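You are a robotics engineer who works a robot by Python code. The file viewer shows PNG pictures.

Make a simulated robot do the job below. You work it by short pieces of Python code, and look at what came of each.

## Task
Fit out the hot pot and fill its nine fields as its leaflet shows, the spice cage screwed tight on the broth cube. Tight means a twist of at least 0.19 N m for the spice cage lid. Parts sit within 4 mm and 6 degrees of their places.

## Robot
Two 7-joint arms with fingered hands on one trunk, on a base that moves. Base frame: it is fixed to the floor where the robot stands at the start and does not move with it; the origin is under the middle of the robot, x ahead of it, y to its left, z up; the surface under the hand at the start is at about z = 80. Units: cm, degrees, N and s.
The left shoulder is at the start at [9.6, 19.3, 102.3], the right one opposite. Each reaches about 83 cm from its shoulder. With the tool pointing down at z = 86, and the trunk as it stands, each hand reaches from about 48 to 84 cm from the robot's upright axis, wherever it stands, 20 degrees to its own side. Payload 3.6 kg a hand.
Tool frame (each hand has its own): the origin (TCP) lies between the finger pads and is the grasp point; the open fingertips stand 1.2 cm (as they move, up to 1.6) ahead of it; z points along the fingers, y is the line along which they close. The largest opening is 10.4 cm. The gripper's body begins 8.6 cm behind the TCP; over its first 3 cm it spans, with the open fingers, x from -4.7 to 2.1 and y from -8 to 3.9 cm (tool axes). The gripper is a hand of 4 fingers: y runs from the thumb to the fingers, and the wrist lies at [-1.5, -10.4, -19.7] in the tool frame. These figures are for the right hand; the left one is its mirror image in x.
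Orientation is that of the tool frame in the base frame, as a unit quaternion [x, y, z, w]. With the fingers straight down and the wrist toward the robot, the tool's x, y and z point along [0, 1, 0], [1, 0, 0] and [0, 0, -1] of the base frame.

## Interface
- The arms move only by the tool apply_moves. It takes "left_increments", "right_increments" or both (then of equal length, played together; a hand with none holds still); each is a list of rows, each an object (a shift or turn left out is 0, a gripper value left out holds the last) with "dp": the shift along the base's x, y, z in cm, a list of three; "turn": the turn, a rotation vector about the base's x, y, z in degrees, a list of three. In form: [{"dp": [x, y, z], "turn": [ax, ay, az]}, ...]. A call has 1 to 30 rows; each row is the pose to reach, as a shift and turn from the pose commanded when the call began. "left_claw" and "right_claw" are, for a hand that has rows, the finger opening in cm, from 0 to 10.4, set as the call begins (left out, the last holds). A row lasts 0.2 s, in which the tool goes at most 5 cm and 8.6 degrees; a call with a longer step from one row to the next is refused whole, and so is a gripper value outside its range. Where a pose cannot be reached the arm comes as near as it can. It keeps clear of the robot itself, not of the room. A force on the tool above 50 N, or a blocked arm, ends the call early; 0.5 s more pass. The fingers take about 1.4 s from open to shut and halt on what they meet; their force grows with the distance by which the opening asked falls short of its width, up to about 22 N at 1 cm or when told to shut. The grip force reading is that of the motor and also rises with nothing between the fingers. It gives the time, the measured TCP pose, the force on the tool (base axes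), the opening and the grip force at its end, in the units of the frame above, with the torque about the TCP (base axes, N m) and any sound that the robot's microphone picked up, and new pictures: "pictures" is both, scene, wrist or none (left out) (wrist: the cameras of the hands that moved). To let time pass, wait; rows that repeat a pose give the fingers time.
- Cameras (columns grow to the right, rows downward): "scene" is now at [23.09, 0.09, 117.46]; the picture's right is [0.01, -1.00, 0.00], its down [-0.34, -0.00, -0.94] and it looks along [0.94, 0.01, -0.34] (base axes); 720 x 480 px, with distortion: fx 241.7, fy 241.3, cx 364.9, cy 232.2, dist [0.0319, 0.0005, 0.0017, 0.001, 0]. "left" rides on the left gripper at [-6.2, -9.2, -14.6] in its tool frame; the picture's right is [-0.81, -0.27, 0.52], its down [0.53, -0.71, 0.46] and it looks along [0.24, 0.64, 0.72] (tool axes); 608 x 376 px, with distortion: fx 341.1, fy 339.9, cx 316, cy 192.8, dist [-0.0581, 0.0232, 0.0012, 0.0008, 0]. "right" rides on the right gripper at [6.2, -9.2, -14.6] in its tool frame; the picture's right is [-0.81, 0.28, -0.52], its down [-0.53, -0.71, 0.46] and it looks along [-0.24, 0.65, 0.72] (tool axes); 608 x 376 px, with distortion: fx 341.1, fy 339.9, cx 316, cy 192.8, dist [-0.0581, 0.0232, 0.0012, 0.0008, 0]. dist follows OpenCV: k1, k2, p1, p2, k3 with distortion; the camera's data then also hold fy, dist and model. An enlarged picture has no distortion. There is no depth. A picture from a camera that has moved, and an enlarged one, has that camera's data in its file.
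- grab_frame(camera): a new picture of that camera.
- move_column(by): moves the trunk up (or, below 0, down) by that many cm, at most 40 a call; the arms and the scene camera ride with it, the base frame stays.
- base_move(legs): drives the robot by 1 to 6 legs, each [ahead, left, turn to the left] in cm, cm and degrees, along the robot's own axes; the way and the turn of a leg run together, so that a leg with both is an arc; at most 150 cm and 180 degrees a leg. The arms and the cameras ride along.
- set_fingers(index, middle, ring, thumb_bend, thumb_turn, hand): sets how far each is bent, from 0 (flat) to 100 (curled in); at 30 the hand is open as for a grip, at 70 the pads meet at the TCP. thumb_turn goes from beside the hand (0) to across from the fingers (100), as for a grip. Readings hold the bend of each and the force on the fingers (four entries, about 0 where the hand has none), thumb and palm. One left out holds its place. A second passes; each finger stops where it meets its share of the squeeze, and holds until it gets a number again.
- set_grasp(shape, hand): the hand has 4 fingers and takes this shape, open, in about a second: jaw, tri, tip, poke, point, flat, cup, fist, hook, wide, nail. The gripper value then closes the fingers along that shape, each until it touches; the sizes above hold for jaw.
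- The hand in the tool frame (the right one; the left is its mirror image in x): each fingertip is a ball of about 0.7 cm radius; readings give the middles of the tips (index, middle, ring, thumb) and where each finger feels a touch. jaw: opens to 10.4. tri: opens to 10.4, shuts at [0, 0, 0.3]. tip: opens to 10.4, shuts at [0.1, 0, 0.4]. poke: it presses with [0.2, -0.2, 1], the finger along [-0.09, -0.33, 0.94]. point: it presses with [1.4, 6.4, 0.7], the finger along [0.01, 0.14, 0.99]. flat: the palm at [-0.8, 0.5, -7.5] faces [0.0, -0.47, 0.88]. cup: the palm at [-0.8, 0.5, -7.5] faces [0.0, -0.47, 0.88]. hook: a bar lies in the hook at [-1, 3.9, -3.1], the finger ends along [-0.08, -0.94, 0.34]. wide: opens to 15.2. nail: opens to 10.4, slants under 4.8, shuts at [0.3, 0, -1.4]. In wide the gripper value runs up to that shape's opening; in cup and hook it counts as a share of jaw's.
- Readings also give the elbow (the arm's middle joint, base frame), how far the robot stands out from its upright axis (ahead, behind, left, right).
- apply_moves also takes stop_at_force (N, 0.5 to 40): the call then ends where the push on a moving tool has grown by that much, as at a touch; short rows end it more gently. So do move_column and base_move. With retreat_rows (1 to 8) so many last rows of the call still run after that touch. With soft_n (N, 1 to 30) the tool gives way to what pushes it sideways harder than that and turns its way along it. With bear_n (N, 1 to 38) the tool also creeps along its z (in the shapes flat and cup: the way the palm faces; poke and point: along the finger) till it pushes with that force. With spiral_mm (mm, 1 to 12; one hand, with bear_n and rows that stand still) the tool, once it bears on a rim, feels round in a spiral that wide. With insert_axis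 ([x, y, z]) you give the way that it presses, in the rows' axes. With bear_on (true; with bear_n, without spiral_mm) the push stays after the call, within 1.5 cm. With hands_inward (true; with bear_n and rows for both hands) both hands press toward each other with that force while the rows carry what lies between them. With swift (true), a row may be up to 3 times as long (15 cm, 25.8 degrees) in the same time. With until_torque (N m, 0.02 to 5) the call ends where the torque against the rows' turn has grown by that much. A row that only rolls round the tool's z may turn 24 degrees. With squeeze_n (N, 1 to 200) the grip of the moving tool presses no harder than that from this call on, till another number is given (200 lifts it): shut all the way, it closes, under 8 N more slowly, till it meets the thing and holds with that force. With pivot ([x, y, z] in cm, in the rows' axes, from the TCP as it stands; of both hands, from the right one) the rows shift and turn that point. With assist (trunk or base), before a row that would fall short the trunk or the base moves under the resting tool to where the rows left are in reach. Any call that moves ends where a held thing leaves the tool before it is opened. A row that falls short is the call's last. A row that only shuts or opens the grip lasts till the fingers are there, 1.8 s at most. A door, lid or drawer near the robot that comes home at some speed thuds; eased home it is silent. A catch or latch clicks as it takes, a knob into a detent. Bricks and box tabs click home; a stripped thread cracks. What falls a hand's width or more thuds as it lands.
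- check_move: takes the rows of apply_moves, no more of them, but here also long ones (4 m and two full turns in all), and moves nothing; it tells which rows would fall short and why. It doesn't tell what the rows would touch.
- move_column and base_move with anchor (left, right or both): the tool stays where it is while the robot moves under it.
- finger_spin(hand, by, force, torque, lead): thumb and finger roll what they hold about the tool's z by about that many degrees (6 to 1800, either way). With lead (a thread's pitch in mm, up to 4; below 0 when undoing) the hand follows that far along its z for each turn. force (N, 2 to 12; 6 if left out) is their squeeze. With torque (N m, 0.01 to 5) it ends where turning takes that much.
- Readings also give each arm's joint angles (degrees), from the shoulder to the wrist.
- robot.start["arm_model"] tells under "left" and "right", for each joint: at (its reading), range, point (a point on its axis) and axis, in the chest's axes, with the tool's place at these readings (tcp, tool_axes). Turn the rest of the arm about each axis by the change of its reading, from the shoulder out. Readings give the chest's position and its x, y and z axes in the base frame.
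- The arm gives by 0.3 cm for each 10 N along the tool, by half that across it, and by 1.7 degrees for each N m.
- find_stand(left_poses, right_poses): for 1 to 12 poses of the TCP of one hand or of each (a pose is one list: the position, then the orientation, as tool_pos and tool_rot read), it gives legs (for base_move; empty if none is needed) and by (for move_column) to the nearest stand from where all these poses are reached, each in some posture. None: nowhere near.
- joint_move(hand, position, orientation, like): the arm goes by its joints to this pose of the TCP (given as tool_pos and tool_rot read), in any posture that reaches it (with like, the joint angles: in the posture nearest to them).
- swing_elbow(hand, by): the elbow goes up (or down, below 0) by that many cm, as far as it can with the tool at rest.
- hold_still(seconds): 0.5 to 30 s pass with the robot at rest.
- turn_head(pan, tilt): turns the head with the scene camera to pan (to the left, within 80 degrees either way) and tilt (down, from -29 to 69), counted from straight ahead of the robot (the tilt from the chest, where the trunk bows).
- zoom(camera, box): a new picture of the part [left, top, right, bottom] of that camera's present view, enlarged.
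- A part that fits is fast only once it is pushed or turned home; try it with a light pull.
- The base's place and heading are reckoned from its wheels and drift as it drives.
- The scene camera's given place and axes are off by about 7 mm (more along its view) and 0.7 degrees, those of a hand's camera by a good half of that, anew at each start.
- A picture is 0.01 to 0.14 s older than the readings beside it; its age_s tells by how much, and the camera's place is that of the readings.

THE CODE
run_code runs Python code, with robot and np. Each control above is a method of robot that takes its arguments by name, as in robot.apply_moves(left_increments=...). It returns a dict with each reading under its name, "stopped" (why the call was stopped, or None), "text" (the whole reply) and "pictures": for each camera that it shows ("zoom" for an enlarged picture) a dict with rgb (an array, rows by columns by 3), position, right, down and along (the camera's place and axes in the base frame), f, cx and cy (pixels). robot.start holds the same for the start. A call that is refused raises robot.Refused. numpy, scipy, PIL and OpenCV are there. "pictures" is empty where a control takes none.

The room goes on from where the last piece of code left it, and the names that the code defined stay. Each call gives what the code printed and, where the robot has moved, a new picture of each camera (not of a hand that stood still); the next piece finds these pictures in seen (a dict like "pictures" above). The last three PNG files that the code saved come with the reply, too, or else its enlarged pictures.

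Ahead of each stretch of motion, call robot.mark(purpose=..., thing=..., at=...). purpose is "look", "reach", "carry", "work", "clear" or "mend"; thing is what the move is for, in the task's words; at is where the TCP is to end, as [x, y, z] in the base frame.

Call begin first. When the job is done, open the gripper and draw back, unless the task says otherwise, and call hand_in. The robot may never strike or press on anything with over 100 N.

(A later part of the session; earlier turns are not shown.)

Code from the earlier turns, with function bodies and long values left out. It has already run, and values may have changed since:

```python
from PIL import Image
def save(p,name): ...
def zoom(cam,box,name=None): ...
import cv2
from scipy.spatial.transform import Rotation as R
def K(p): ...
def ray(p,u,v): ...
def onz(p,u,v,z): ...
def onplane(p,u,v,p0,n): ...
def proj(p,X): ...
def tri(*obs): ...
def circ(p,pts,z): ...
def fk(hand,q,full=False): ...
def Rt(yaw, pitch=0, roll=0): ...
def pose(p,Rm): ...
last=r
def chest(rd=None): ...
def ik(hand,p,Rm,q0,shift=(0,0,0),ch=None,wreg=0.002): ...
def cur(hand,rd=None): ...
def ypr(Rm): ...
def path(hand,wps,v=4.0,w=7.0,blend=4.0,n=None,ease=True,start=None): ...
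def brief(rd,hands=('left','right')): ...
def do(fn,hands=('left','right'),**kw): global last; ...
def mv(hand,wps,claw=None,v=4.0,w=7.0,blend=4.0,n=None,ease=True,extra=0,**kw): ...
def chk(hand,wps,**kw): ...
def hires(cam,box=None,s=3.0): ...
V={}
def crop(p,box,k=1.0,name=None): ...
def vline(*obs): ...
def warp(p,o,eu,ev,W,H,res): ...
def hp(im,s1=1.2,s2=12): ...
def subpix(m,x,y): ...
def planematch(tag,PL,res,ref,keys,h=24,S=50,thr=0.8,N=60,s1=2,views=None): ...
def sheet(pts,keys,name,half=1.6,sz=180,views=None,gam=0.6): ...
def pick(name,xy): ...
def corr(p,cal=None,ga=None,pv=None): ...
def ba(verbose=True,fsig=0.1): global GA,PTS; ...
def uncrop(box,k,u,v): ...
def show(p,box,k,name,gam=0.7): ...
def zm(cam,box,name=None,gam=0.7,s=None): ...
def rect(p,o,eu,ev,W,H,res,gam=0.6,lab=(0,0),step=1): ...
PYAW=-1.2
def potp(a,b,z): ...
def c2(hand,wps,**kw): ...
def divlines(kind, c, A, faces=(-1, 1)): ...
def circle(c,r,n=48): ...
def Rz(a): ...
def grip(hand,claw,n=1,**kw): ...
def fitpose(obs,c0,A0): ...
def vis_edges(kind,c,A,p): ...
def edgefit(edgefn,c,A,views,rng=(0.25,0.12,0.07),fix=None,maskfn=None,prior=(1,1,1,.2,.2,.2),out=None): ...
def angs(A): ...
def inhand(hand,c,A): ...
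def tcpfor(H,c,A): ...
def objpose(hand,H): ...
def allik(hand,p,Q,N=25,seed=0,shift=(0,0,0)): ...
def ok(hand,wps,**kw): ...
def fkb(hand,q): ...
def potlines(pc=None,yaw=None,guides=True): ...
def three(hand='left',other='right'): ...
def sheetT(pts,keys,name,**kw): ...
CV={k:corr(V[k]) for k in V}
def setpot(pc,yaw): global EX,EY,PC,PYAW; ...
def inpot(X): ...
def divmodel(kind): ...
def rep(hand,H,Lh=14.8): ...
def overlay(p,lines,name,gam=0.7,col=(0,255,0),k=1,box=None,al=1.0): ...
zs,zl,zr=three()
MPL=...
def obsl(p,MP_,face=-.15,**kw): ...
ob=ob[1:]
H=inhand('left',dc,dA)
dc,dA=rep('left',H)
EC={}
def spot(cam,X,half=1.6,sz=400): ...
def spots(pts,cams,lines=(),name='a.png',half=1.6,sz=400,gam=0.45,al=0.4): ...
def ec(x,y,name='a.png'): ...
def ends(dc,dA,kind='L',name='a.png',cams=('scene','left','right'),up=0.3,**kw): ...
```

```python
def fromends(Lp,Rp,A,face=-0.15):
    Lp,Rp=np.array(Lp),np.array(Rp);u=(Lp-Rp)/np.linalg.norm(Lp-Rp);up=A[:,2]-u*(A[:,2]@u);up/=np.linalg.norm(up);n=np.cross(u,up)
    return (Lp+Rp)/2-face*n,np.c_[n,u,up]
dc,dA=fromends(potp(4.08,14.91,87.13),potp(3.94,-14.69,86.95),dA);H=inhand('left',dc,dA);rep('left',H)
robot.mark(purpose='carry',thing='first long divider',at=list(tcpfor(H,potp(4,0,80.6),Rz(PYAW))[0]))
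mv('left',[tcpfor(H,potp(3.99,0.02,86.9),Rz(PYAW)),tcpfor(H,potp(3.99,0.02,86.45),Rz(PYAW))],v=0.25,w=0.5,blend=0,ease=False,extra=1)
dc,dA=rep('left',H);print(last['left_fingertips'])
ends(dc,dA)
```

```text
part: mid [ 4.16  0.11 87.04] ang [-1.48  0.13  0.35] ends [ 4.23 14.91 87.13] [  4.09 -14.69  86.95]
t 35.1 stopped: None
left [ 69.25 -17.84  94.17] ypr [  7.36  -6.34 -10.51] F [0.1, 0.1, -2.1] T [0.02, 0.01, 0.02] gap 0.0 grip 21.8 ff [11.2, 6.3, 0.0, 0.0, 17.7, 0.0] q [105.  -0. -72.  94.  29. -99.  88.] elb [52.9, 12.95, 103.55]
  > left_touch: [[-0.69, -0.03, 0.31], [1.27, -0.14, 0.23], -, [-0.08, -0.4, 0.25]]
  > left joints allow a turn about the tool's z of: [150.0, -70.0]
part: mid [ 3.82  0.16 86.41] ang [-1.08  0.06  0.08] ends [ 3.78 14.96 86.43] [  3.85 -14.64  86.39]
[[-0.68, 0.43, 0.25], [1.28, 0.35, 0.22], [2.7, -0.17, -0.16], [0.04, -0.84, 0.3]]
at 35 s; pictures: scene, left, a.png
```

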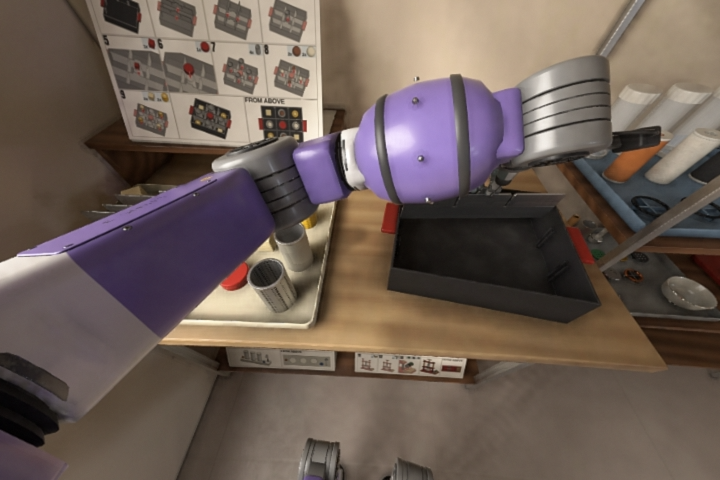

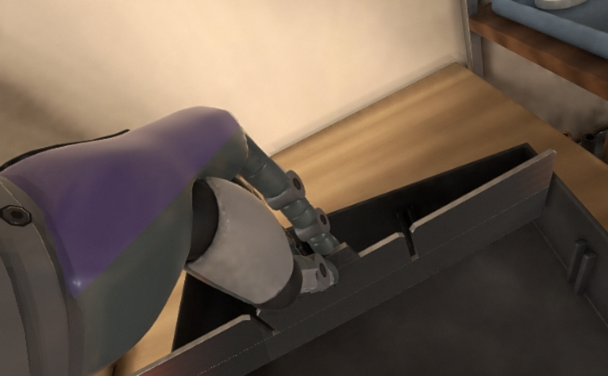

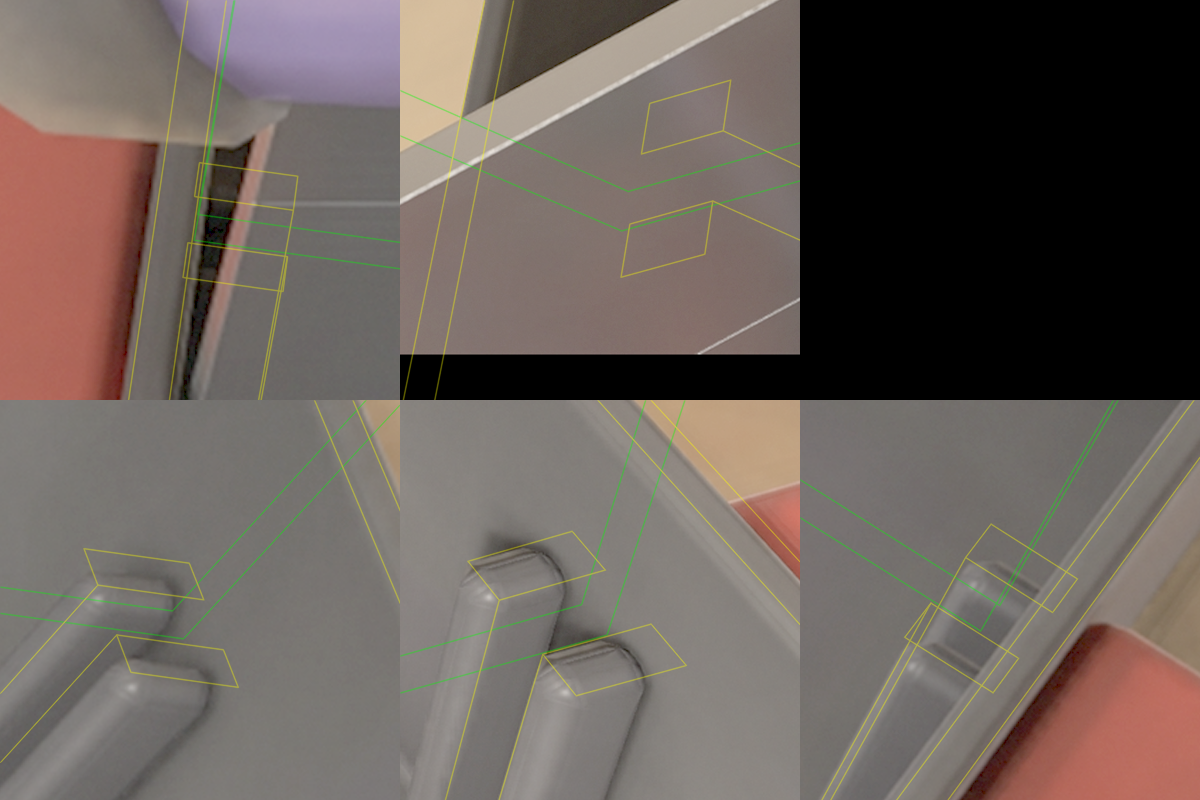

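```python
zs2,zl2,zr2=three()
def pinchcrop(z,pQ):
    uv=proj(z,pQ)[0];k=3*341.1/z['f']*1.6;h=300/k
    return overlay(crop(z,[uv[0]-h,uv[1]-h,uv[0]+h,uv[1]+h],k),[],None,gam=0.5)[:590,:590]
tc=lambda z: z['position']+np.array([z['right'],z['down'],z['along']]).T@np.array([0.0,4.2,17.9])
Image.fromarray(np.hstack([pinchcrop(z,tc(z)) for z in (CV['l8'],zl,zl2)])).save('a.png')
overlay(zr2,potlines(),'b.png',gam=0.5,al=0.3);overlay(zs2,potlines(),'c.png',gam=0.5,al=0.3);
print(last['left_bend'])
```

```text
[71.0, 72.0, 73.0, 69.0, 100.0]
at 35 s; pictures: a.png, b.png, c.png
```

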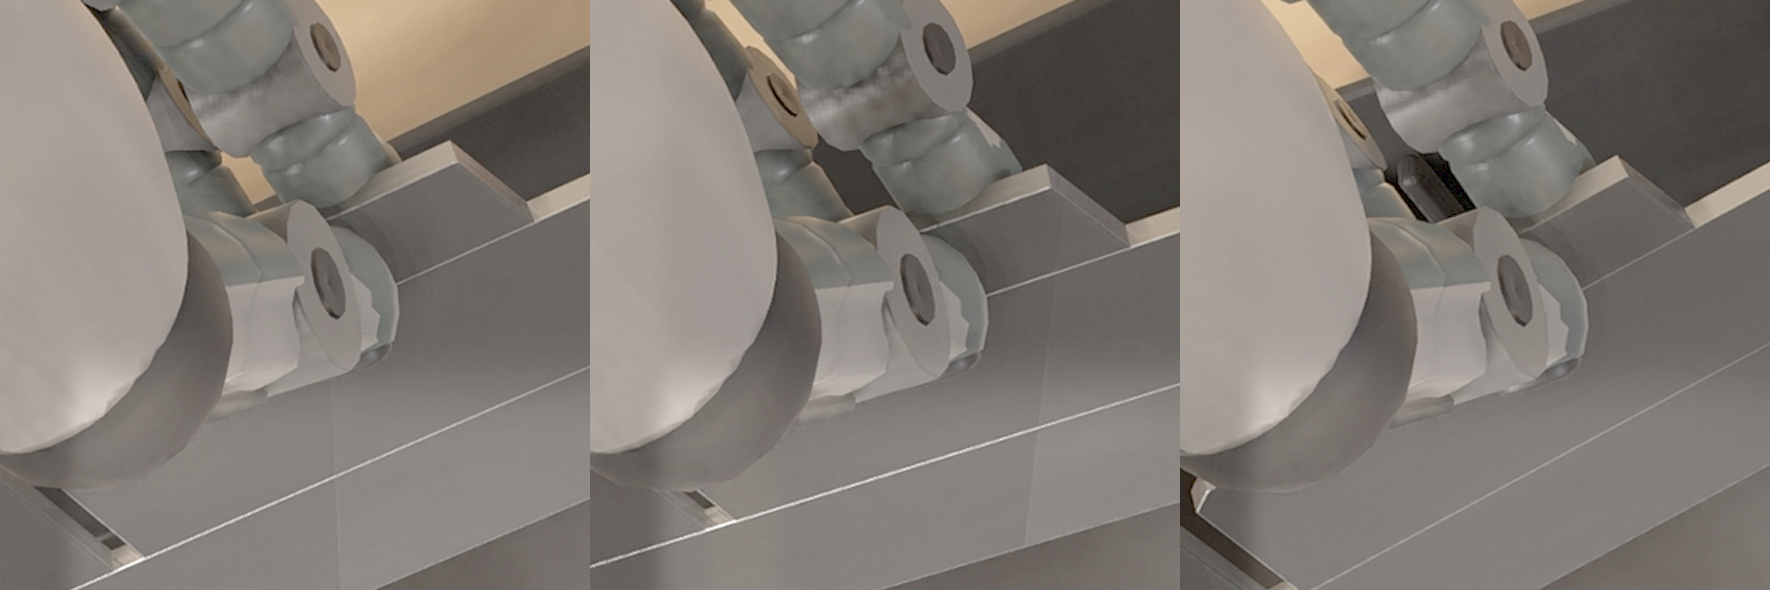

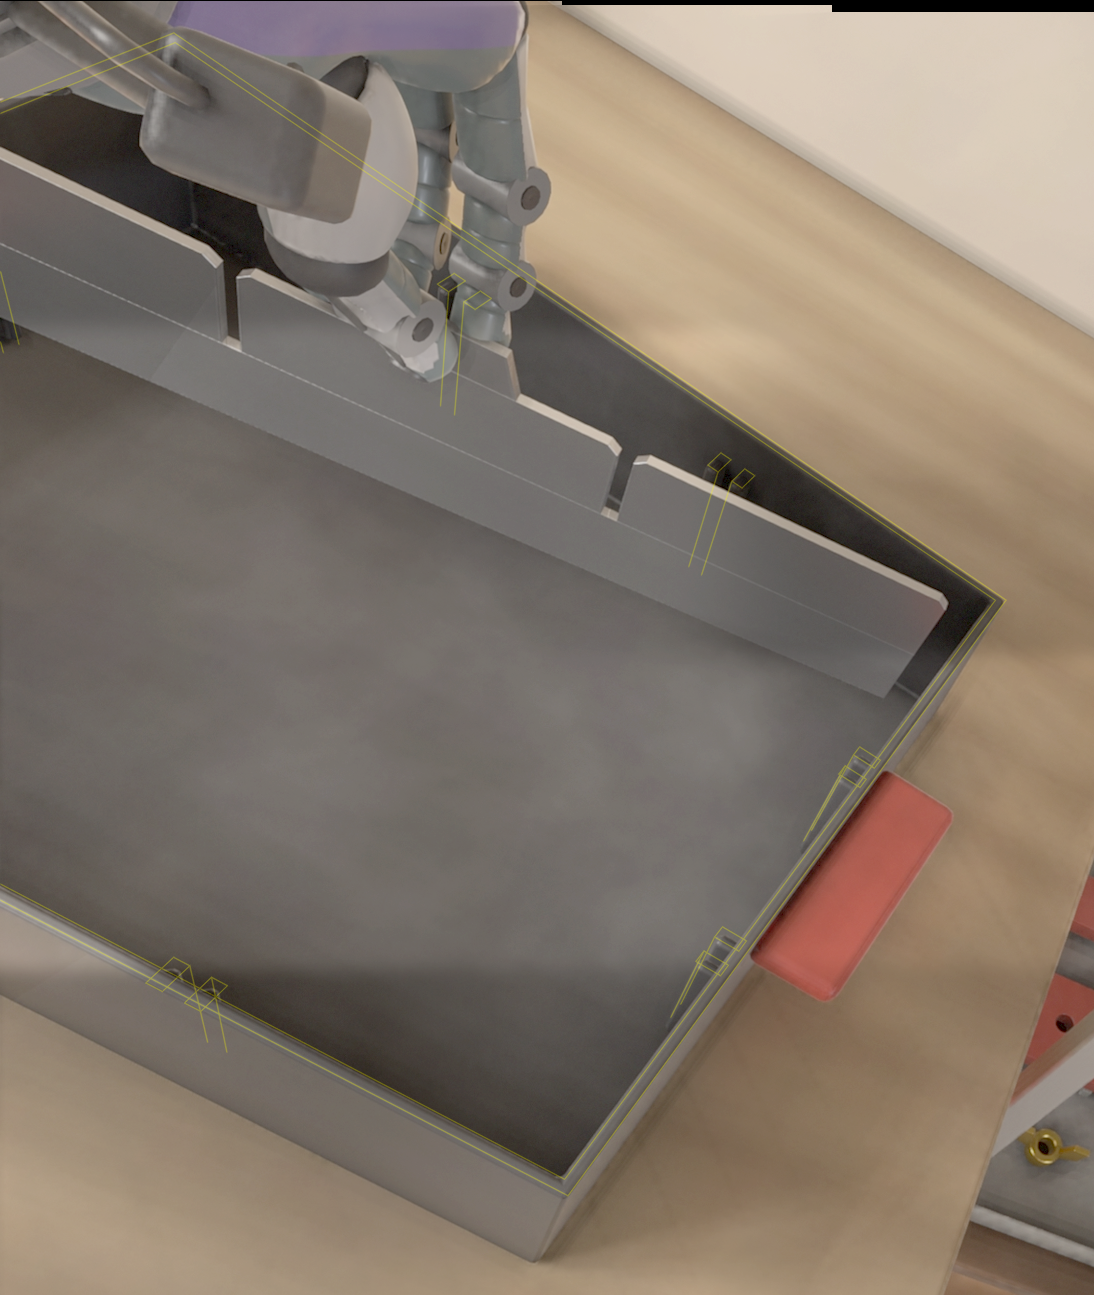

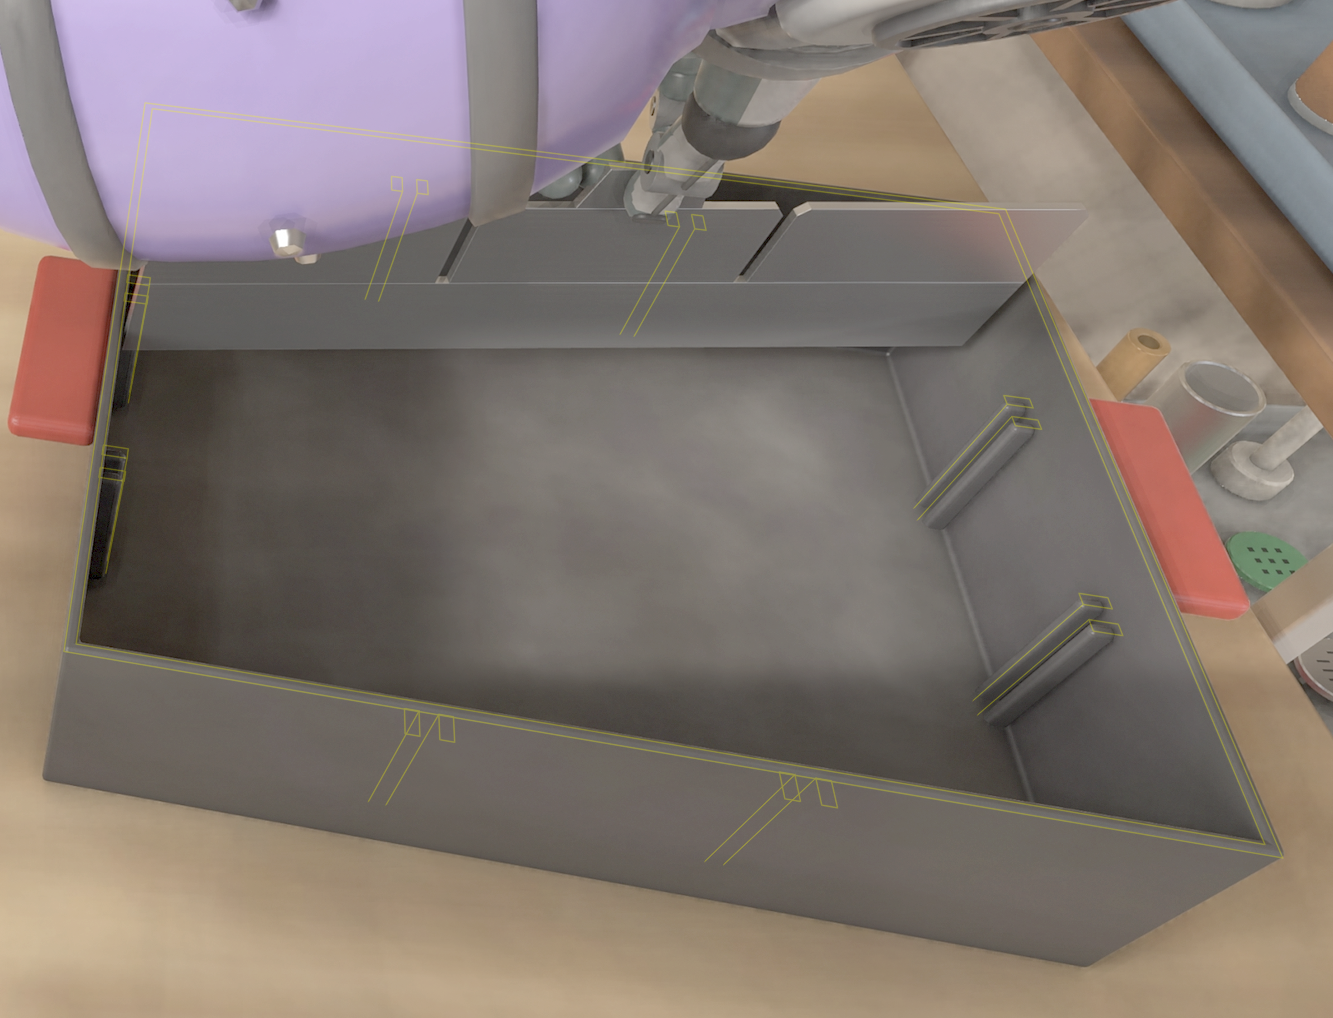

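```python
robot.mark(purpose='mend',thing='first long divider',at=list(cur('left')[0]+[0,0,0.45]))
p,Q=cur('left')
mv('left',[(p+[0.1,-0.1,0.45],None)],v=0.3,ease=False,extra=2,squeeze_n=9);print(last['left_fingertips'])
ims=[robot.grab_frame(camera='left')['pictures']['left']['rgb']]
for i in range(2):
    do(robot.hold_still,('left',),seconds=0.6);print(last['left_fingertips']);ims.append(robot.grab_frame(camera='left')['pictures']['left']['rgb'])
Image.fromarray((255*(np.vstack([i[100:] for i in ims])/255.)**0.6).astype(np.uint8)).save('a.png')
```

```text
t 36.4 stopped: None
left [ 69.41 -17.94  94.66] ypr [  7.27  -6.35 -10.5 ] F [0.0, -0.4, -1.2] T [0.01, -0.02, 0.0] gap 0.0 grip 9.0 ff [5.0, 1.7, 0.0, 0.0, 6.7, 0.1] q [106.  -1. -72.  93.  30. -99.  88.] elb [53.02, 12.78, 104.24]
  > left_mean force: [0.02, 0.19, -1.76]
  > left_touch: [[-0.72, 0.08, 0.4], [0.92, -0.16, 0.23], -, [-0.22, -0.41, 0.3]]
  > right_mean force: [-0.24, -0.23, -0.16]
  > left joints allow a turn about the tool's z of: [150.0, -70.0]
[[-0.63, 0.67, 0.44], [1.04, 0.47, 0.28], [2.74, 0.01, -0.11], [-0.16, -0.81, 0.36]]
t 37.0 stopped: None
left [ 69.41 -17.94  94.66] ypr [  7.27  -6.35 -10.5 ] F [-0.4, 0.9, -1.7] T [0.01, 0.03, 0.0] gap 0.01 grip 9.2 ff [5.0, 1.9, 0.0, 0.0, 7.0, 0.0] q [106.  -0. -72.  93.  30. -99.  88.] elb [53.02, 12.78, 104.24]
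  > left_mean force: [-0.13, -0.32, -1.89]
  > left_touch: [[-0.7, 0.07, 0.38], [1.05, -0.12, 0.2], -, [-0.13, -0.26, 0.33]]
  > right_mean force: [-0.03, 0.09, 0.16]
[[-0.59, 0.51, 0.45], [1.04, 0.47, 0.28], [2.74, 0.01, -0.11], [-0.16, -0.81, 0.36]]
t 37.6 stopped: None
left [ 69.42 -17.94  94.66] ypr [  7.27  -6.35 -10.5 ] F [-0.1, 1.7, -1.3] T [-0.02, 0.0, -0.01] gap 0.01 grip 8.8 ff [4.9, 1.9, 0.1, 0.0, 6.9, 0.1] q [106.  -0. -72.  93.  30. -99.  88.] elb [53.02, 12.78, 104.24]
  > left_mean force: [0.09, 0.0, -1.82]
  > left_touch: [[-0.78, 0.14, 0.45], [0.97, -0.14, 0.19], -, [-0.1, -0.32, 0.3]]
  > right_mean force: [-0.15, -0.04, 0.26]
[[-0.59, 0.51, 0.45], [1.04, 0.47, 0.28], [2.74, 0.01, -0.11], [-0.16, -0.81, 0.36]]
at 38 s; pictures: scene, left, a.png
```

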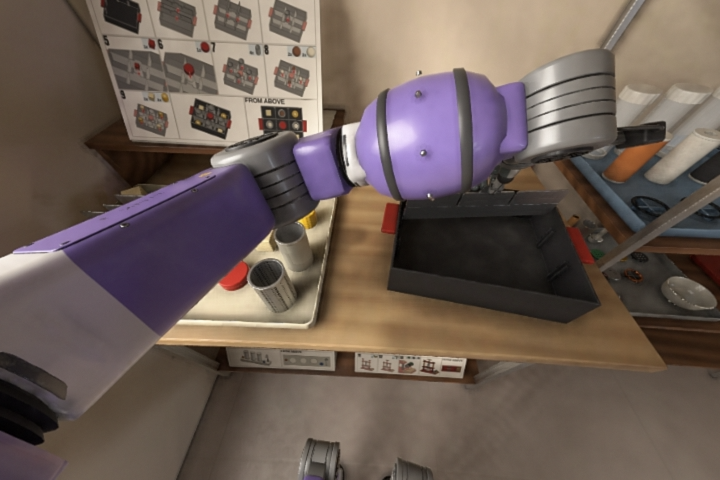

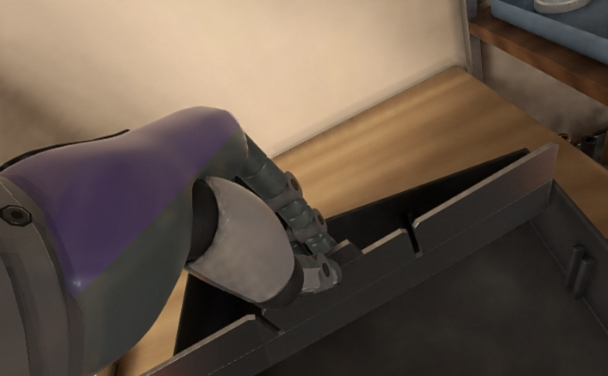

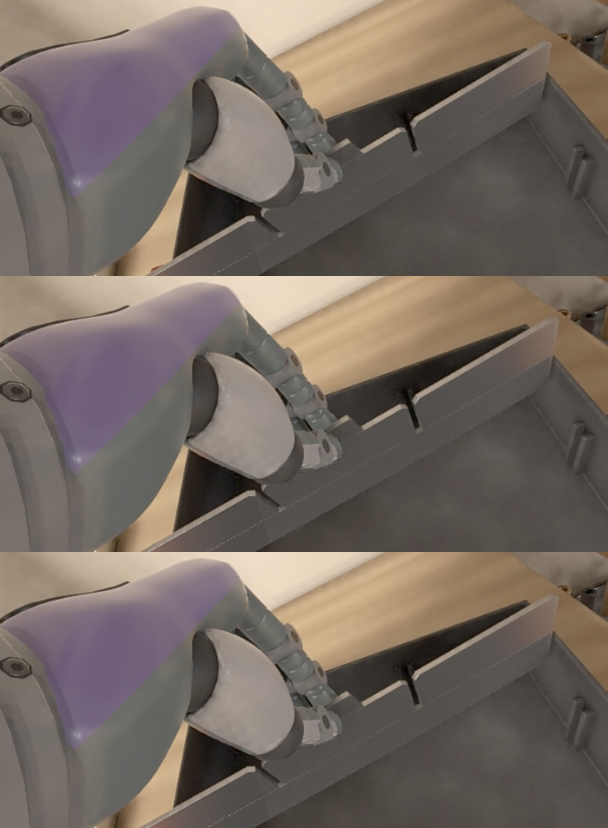

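```python
zs,zl,zr=three()
overlay(zs,[],'a.png',gam=0.5,box=[0,100,1333,520],k=1);overlay(zl,[],'b.png',gam=0.5);zs=crop(zs,[0,100,1333,520]);zr=overlay(zr,[],'c.png',gam=0.5,box=[0,100,1094,800]);
```

```text
at 38 s; pictures: a.png, b.png, c.png
```

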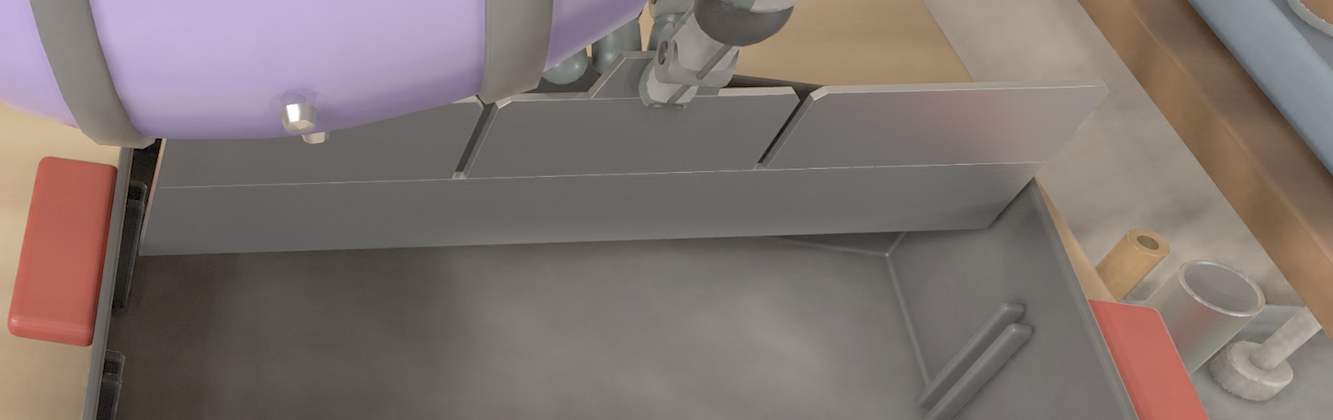

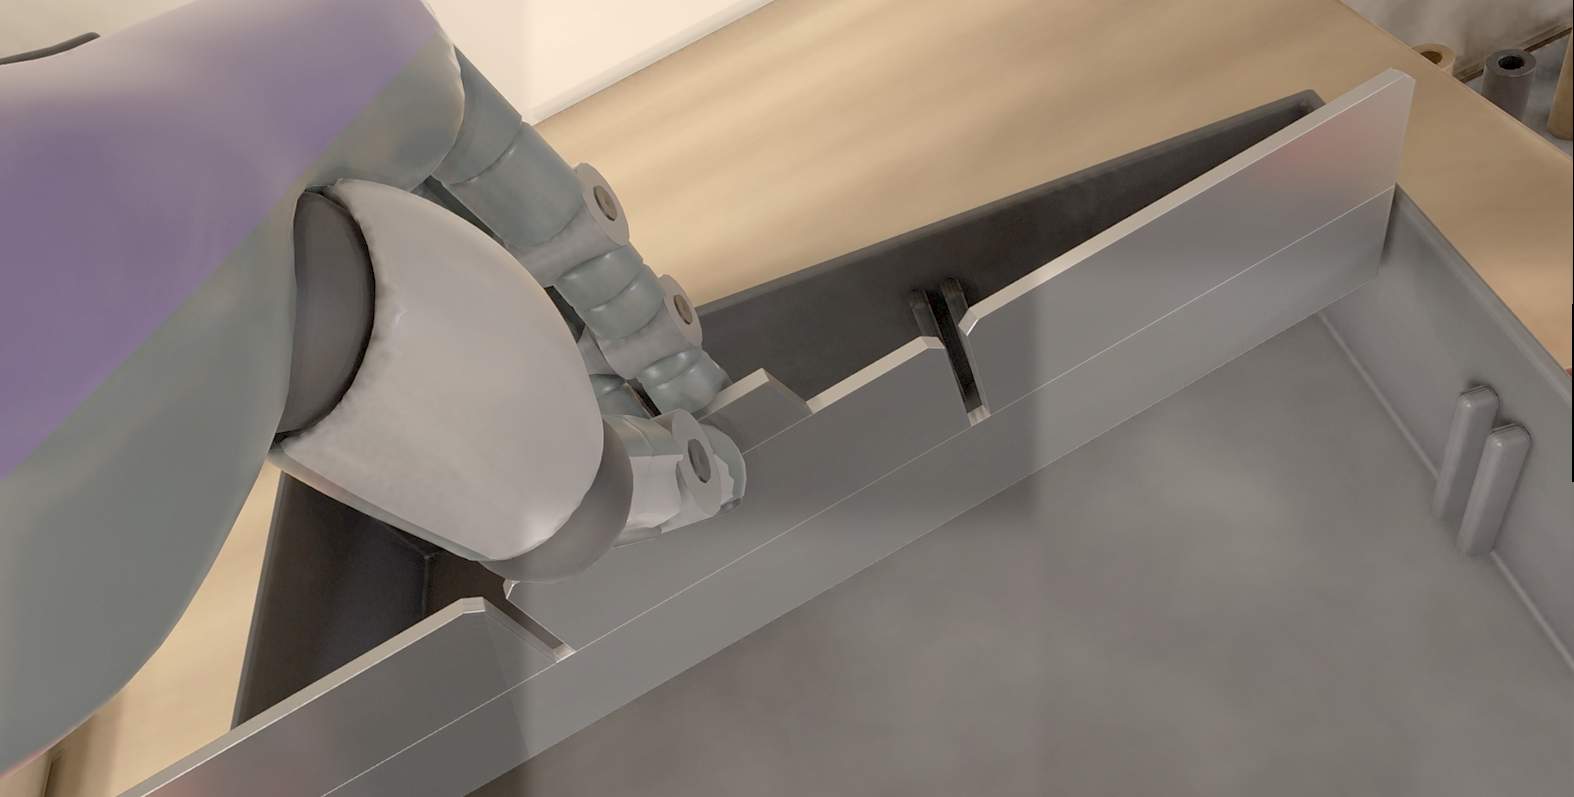

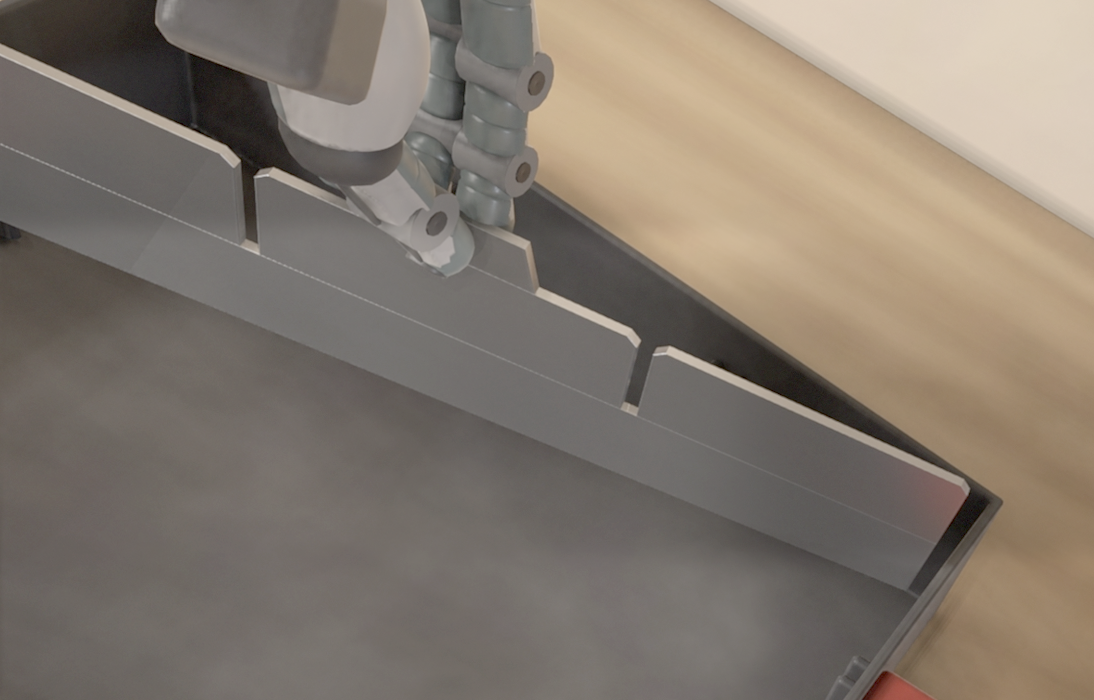

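```python
ob=obsl(zs,MPL,BL=(141,256),ML=(157,188),SL=(458,179),tabL=(595,98),SR=(758,169),TR=(1107,92),MR=(1045,161),BR=(987,228))+obsl(zl,MPL,SR=(980,421),tabR=(813,414),tabRT=(768,381),SL=(566,656),TR=(1414,81),BR=(1376,277),MR=(1395,186))+obsl(zr,MPL,tabR=(533,294),SR=(628,413),TR=(964,498),SL=(250,250),BR=(906,590),MR=(934,545))
dc,dA=fitpose(ob,dc,dA);H=inhand('left',dc,dA);rep('left',H)
print(np.round([np.linalg.norm(proj(p,dc+dA@np.array(m))[0]-uv)/p['f']*1000 for p,m,uv in ob],1))
```

```text
res 5.8
part: mid [ 4.06  0.08 86.7 ] ang [13.62 -2.14  1.26] ends [ 0.26 14.38 87.02] [  7.86 -14.22  86.37]
[3.6 3.8 2.9 6.1 3.  2.6 3.2 4.7 1.4 0.1 0.9 2.7 4.7 0.4 1.1 2.1 2.3 4.2 1.9 1.4 2.9]
at 38 s; pictures: none, as the robot has not moved
```

```python
for z in (zs,zl,zr):
    o=[x for x in ob if x[0] is z];c1,A1=fitpose(o,dc,dA);print(inpot(c1),angs(A1))
for cam in('scene','left','right'):
    g=robot.grab_frame(camera=cam)['pictures'][cam];print(cam,g['age_s'],g['position'],g['along'])
print(V['s8']['position'],V['s8']['along'],V['s7']['position'],V['r8']['position'])
spots([dc+dA@np.r_[-.15,MPL[k]] for k in('BL','SR','BR')],('scene','left','right'),divlines('L',dc,dA),'a.png',half=1.2,sz=300)
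```

```text
res 2.7
[ 4.12 -0.09 86.7 ] [13.74 -1.36  1.21]
res 1.0
[ 4.13  0.07 86.56] [13.52 -1.81  0.97]
res 1.2
[ 4.1   0.07 86.61] [13.06 -3.01  0.91]
scene 0.05 [ 33.64  -1.77 122.4 ] [ 0.63  0.11 -0.77]
left 0.041 [ 59.08 -22.73 108.94] [ 0.7   0.2  -0.68]
right 0.051 [ 43.21 -34.82 126.58] [ 0.64 -0.24 -0.72]
[ 33.65  -1.77 122.35] [ 0.63  0.11 -0.77] [ 33.66  -1.76 122.3 ] [ 43.21 -34.82 126.57]
at 38 s; pictures: a.png
```

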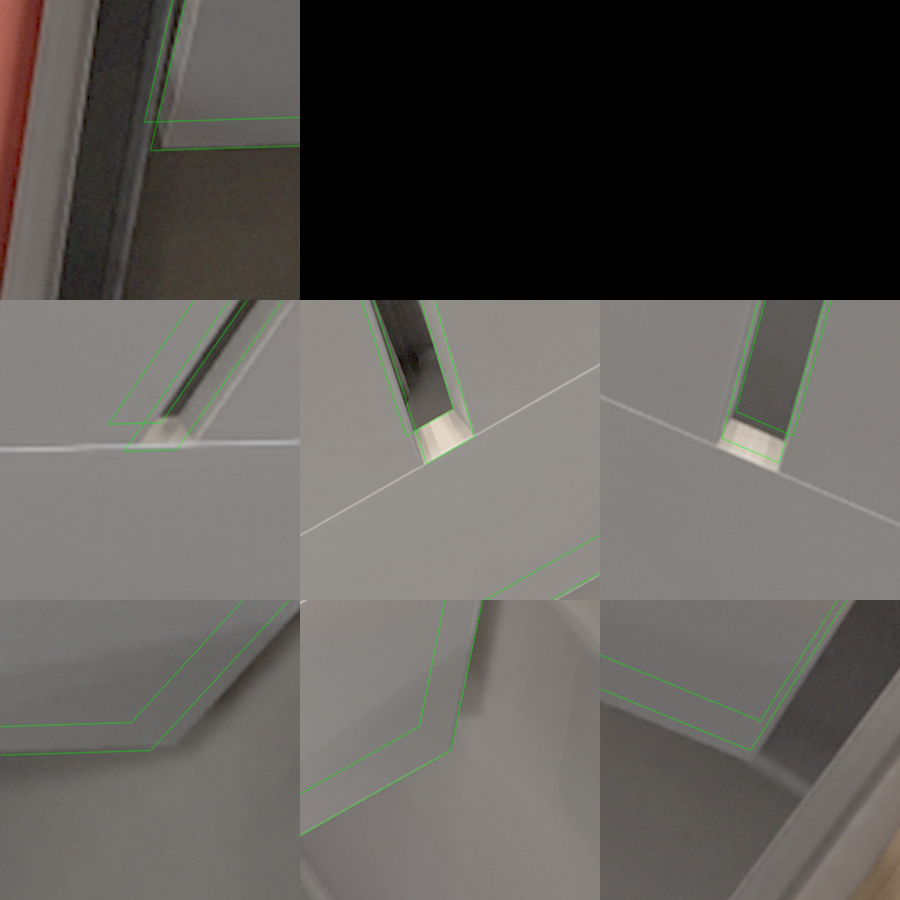

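```python
dc=potp(4.1,0.02,86.64);dA=R.from_euler('ZYX',[13.5,-2.0,1.05],degrees=True).as_matrix();H=inhand('left',dc,dA)
robot.mark(purpose='mend',thing='first long divider',at=list(tcpfor(H,potp(4,0,86.9),Rz(PYAW))[0]))
mv('left',[tcpfor(H,potp(4,0,87.05),Rz(6)),tcpfor(H,potp(4,0,87.05),Rz(PYAW)),tcpfor(H,potp(4,0,86.65),Rz(PYAW))],v=0.2,w=2.2,blend=0.1,extra=2)
dc,dA=rep('left',H);print(last['left_fingertips'])
ends(dc,dA)
```

```text
t 40.3 stopped: None
left [ 69.6  -17.81  94.78] ypr [ -7.52  -4.62 -11.83] F [-0.3, 0.8, -0.7] T [-0.02, 0.0, 0.01] gap 0.09 grip 9.4 ff [4.7, 2.2, 0.1, 0.1, 6.8, 0.1] q [104.   5. -69.  95.  36. -88.  74.] elb [53.04, 16.07, 103.66]
  > left_mean force: [0.16, -0.01, -1.45]
  > left_touch: [[-0.52, 0.11, 0.29], [0.96, -0.06, 0.25], -, [0.0, -0.22, 0.25]]
  > right_mean force: [-0.1, -0.04, 0.3]
  > left joints allow a turn about the tool's z of: [130.0, -80.0]
part: mid [ 4.01 -0.07 86.76] ang [-1.39 -0.14 -0.08] ends [ 4.05 14.73 86.74] [  3.96 -14.87  86.78]
[[-0.48, 0.61, 0.34], [1.04, 0.62, 0.3], [2.74, 0.01, -0.11], [0.0, -0.77, 0.36]]
at 40 s; pictures: scene, left, a.png
```

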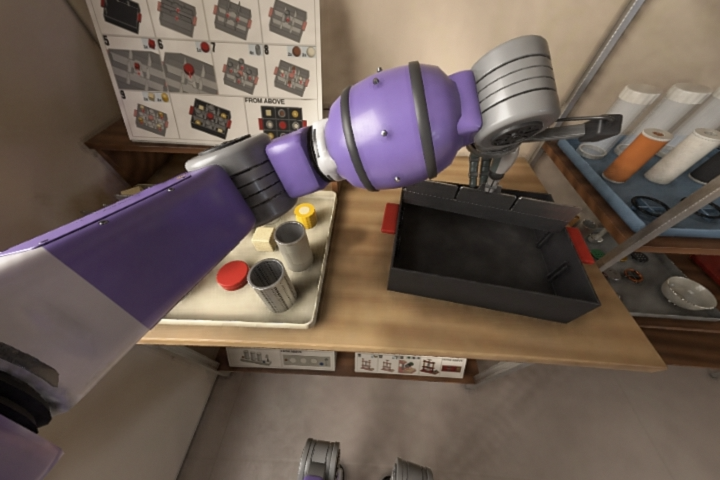

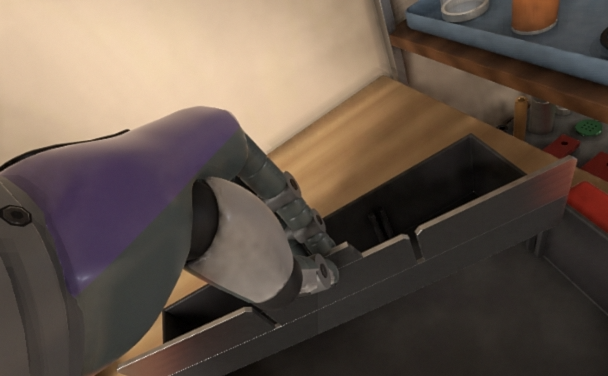

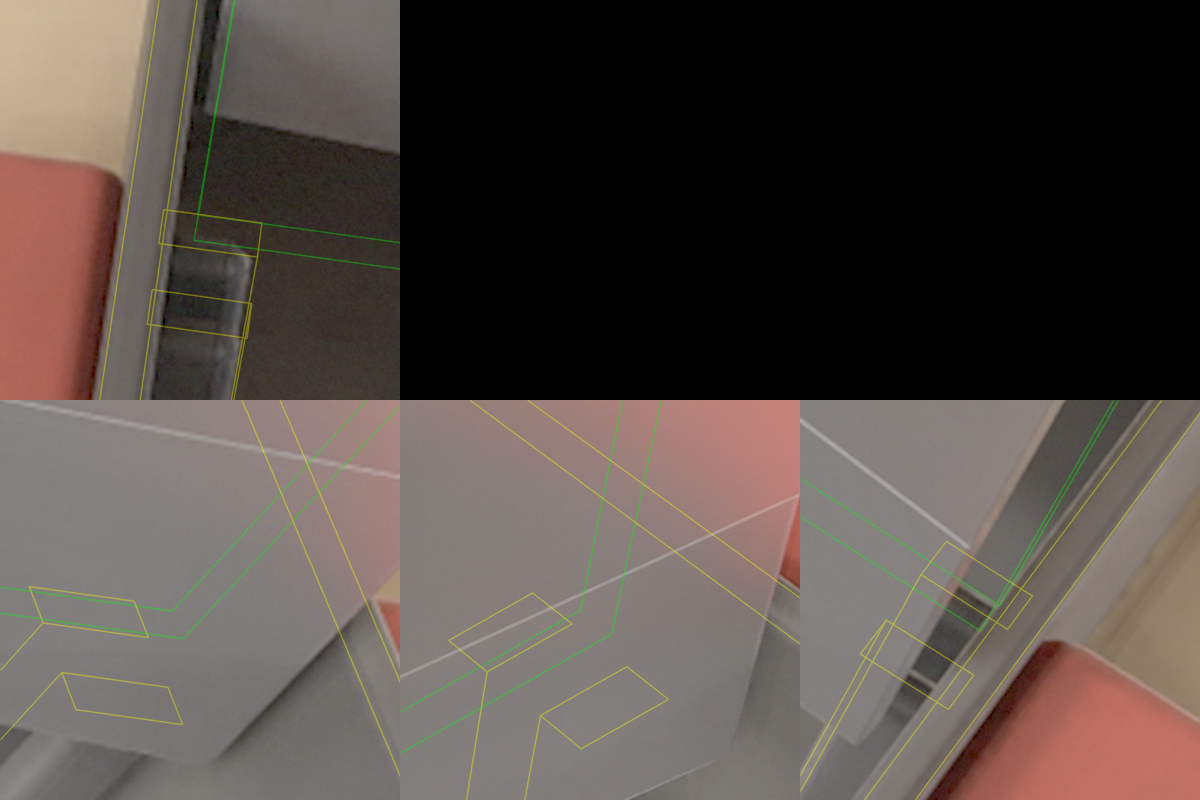

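```python
Rc,e=tri(ec(208,765),ec(729,757),ec(848,742));print(inpot(Rc),e)
Mr,e=tri(ec(799,495),ec(966,548));print(inpot(Mr),e)
zs,zl,zr=three()
Lc=onz(*ec(211,114),86.72);print(inpot(Lc),np.linalg.norm(Lc-Rc))
dc,dA=fromends(Lc,Rc,dA);print(inpot(dc),angs(dA))
spots([dc+dA@np.r_[-.15,MPL[k]] for k in('TL','SL','SR','TR')],('scene','left','right'),divlines('L',dc,dA),'b.png',half=1.2,sz=300)
```

```text
[  2.37 -14.59  86.84] [0.02 0.1  0.1 ]
[  2.42 -14.65  89.99] [0.12 0.12]
[ 5.42 14.73 86.72] 29.486793185529212
[ 4.04  0.05 86.78] [-7.14 -0.15 -0.23]
at 40 s; pictures: b.png
```

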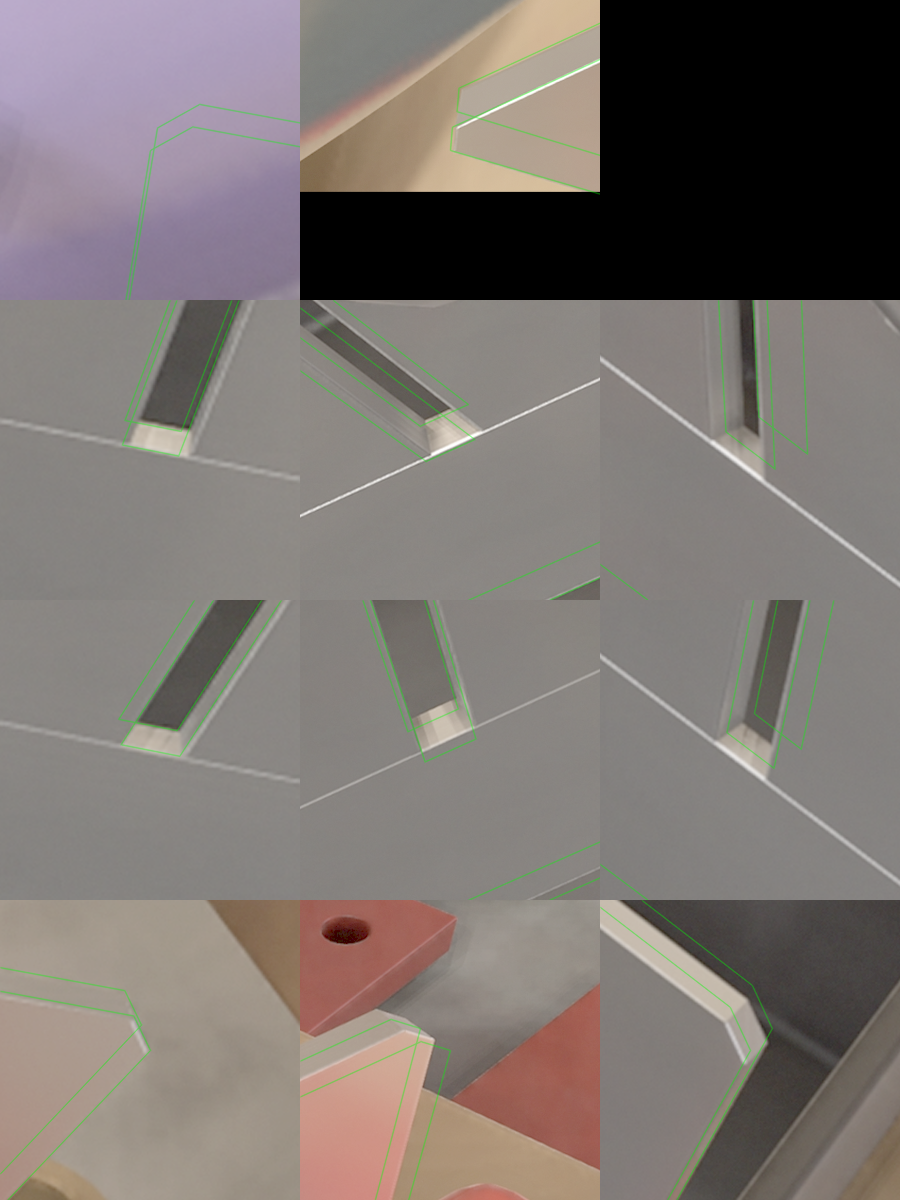

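```python
CMD={}   # estimate of the commanded pose, to take the reach scatter out of relative rows
def cmdpose(hand):
    if hand not in CMD: CMD[hand]=[*cur(hand),1]
    return CMD[hand][0],CMD[hand][1]
def cmdupdate(hand,p,Q,rd,contact=False):
    pm,Qm=cur(hand,rd);n=CMD[hand][2]
    if rd['stopped'] or np.linalg.norm(pm-p)>0.6 or R.from_matrix(Qm@Q.T).magnitude()>0.03:
        if not contact or rd['stopped']: CMD[hand]=[pm,Qm,1];return
    if contact: CMD[hand]=[p,Q,n];return
    n=min(n+1,5);k=1/n
    CMD[hand]=[p+k*(pm-p),R.from_rotvec(k*R.from_matrix(Qm@Q.T).as_rotvec()).as_matrix()@Q,n]
def mv(hand,wps,claw=None,v=4.0,w=7.0,blend=4.0,n=None,ease=True,extra=0,contact=False,**kw):
    p0,Q0=cmdpose(hand)
    rows=path(hand,wps,v,w,blend,n,ease,start=(p0,Q0)); rows+= [rows[-1]]*extra
    kw[hand+'_increments']=rows
    if claw is not None: kw[hand+'_claw']=claw
    rd=do(robot.apply_moves,(hand,),**kw)
    p=p0+rows[-1]['dp'];Q=R.from_rotvec(rows[-1]['turn'],degrees=True).as_matrix()@Q0
    print('  err',cur(hand)[0]-p,R.from_matrix(cur(hand)[1]@Q.T).as_rotvec(degrees=True))
    cmdupdate(hand,p,Q,rd,contact);return rd
def plate(corner,yaw,tilt,Lh=14.8,pitch=0,side=-1):
    A=R.from_euler('ZYX',[yaw,pitch,tilt],degrees=True).as_matrix();return np.array(corner)-side*Lh*A[:,1],A
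H=inhand('left',dc,dA)
robot.mark(purpose='mend',thing='first long divider',at=list(tcpfor(H,*plate(potp(4,-14.52,86.55),PYAW,5.5))[0]))
mv('left',[tcpfor(H,*plate(potp(2.52,-14.54,86.85),-7.1,4.0)),tcpfor(H,*plate(potp(4,-14.52,86.9),PYAW,5.5)),tcpfor(H,*plate(potp(4,-14.52,86.5),PYAW,5.5))],v=0.35,w=1.5,blend=0.1,extra=1)
dc,dA=rep('left',H);print(last['left_fingertips'])
ends(dc,dA)
```

```text
t 42.9 stopped: None
left [ 69.62 -18.4   95.77] ypr [-2.3  -4.1  -6.16] F [0.1, 0.1, -1.5] T [-0.01, 0.01, 0.01] gap 0.05 grip 8.4 ff [4.4, 2.5, 0.1, 0.1, 7.0, 0.0] q [110.  -1. -71.  90.  36. -96.  78.] elb [53.2, 12.92, 106.15]
  > left_touch: [[-0.5, 0.11, 0.23], [1.12, -0.03, 0.27], -, [-0.08, -0.24, 0.32]]
  > left joints allow a turn about the tool's z of: [130.0, -60.0]
  err [ 0.07  0.05 -0.12] [-0.07  0.31 -0.27]
part: mid [ 4.02  0.26 87.8 ] ang [-1.48  0.31  5.42] ends [ 4.1  14.99 89.2 ] [  3.95 -14.48  86.4 ]
[[-0.49, 0.48, 0.43], [1.07, 0.66, 0.33], [2.74, 0.01, -0.11], [0.0, -0.77, 0.36]]
at 43 s; pictures: scene, left, a.png
```

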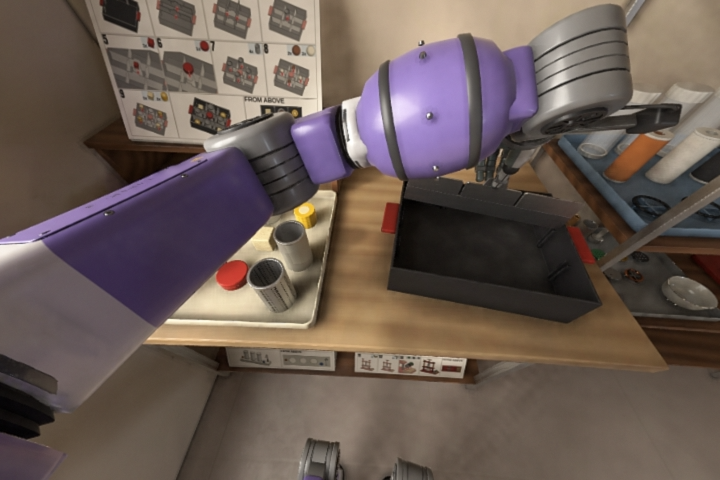

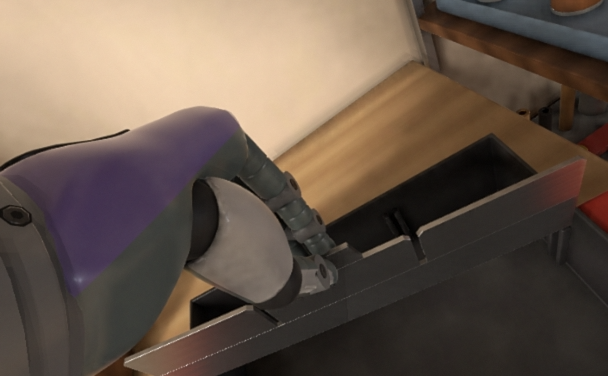

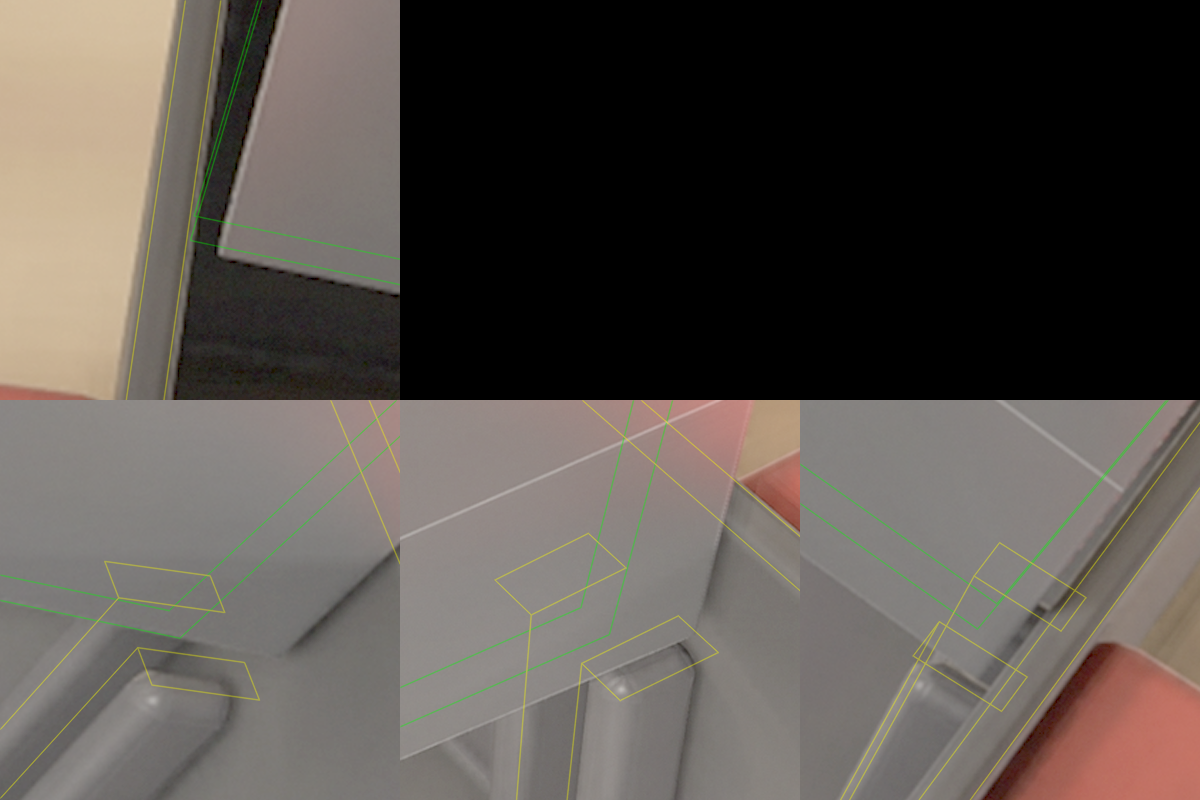

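```python
Rc,e=tri(ec(282,657),ec(697,636),ec(968,672));print(inpot(Rc),e,inpot(tri(ec(282,657),ec(697,636))[0]),inpot(tri(ec(282,657),ec(968,672))[0]))
print('rib',inpot(tri(ec(153,701),ec(621,688),ec(920,684))[0]),inpot(tri(ec(153,701),ec(621,688))[0]),inpot(tri(ec(153,701),ec(920,684))[0]))
EL=ec(219,255);ER=[ec(282,657),ec(697,636),ec(968,672)]
spots([dc+dA@np.r_[-.15,MPL[k]] for k in('TL','SL','SR','TR')],('scene','left','right'),divlines('L',dc,dA),'b.png',half=1.5,sz=300)
```

```text
[  3.13 -14.68  87.  ] [0.03 0.09 0.09] [  3.24 -14.77  86.9 ] [  3.01 -14.65  87.07]
rib [  3.43 -14.37  86.01] [  3.54 -14.44  85.93] [  3.32 -14.34  86.08]
at 43 s; pictures: b.png
```

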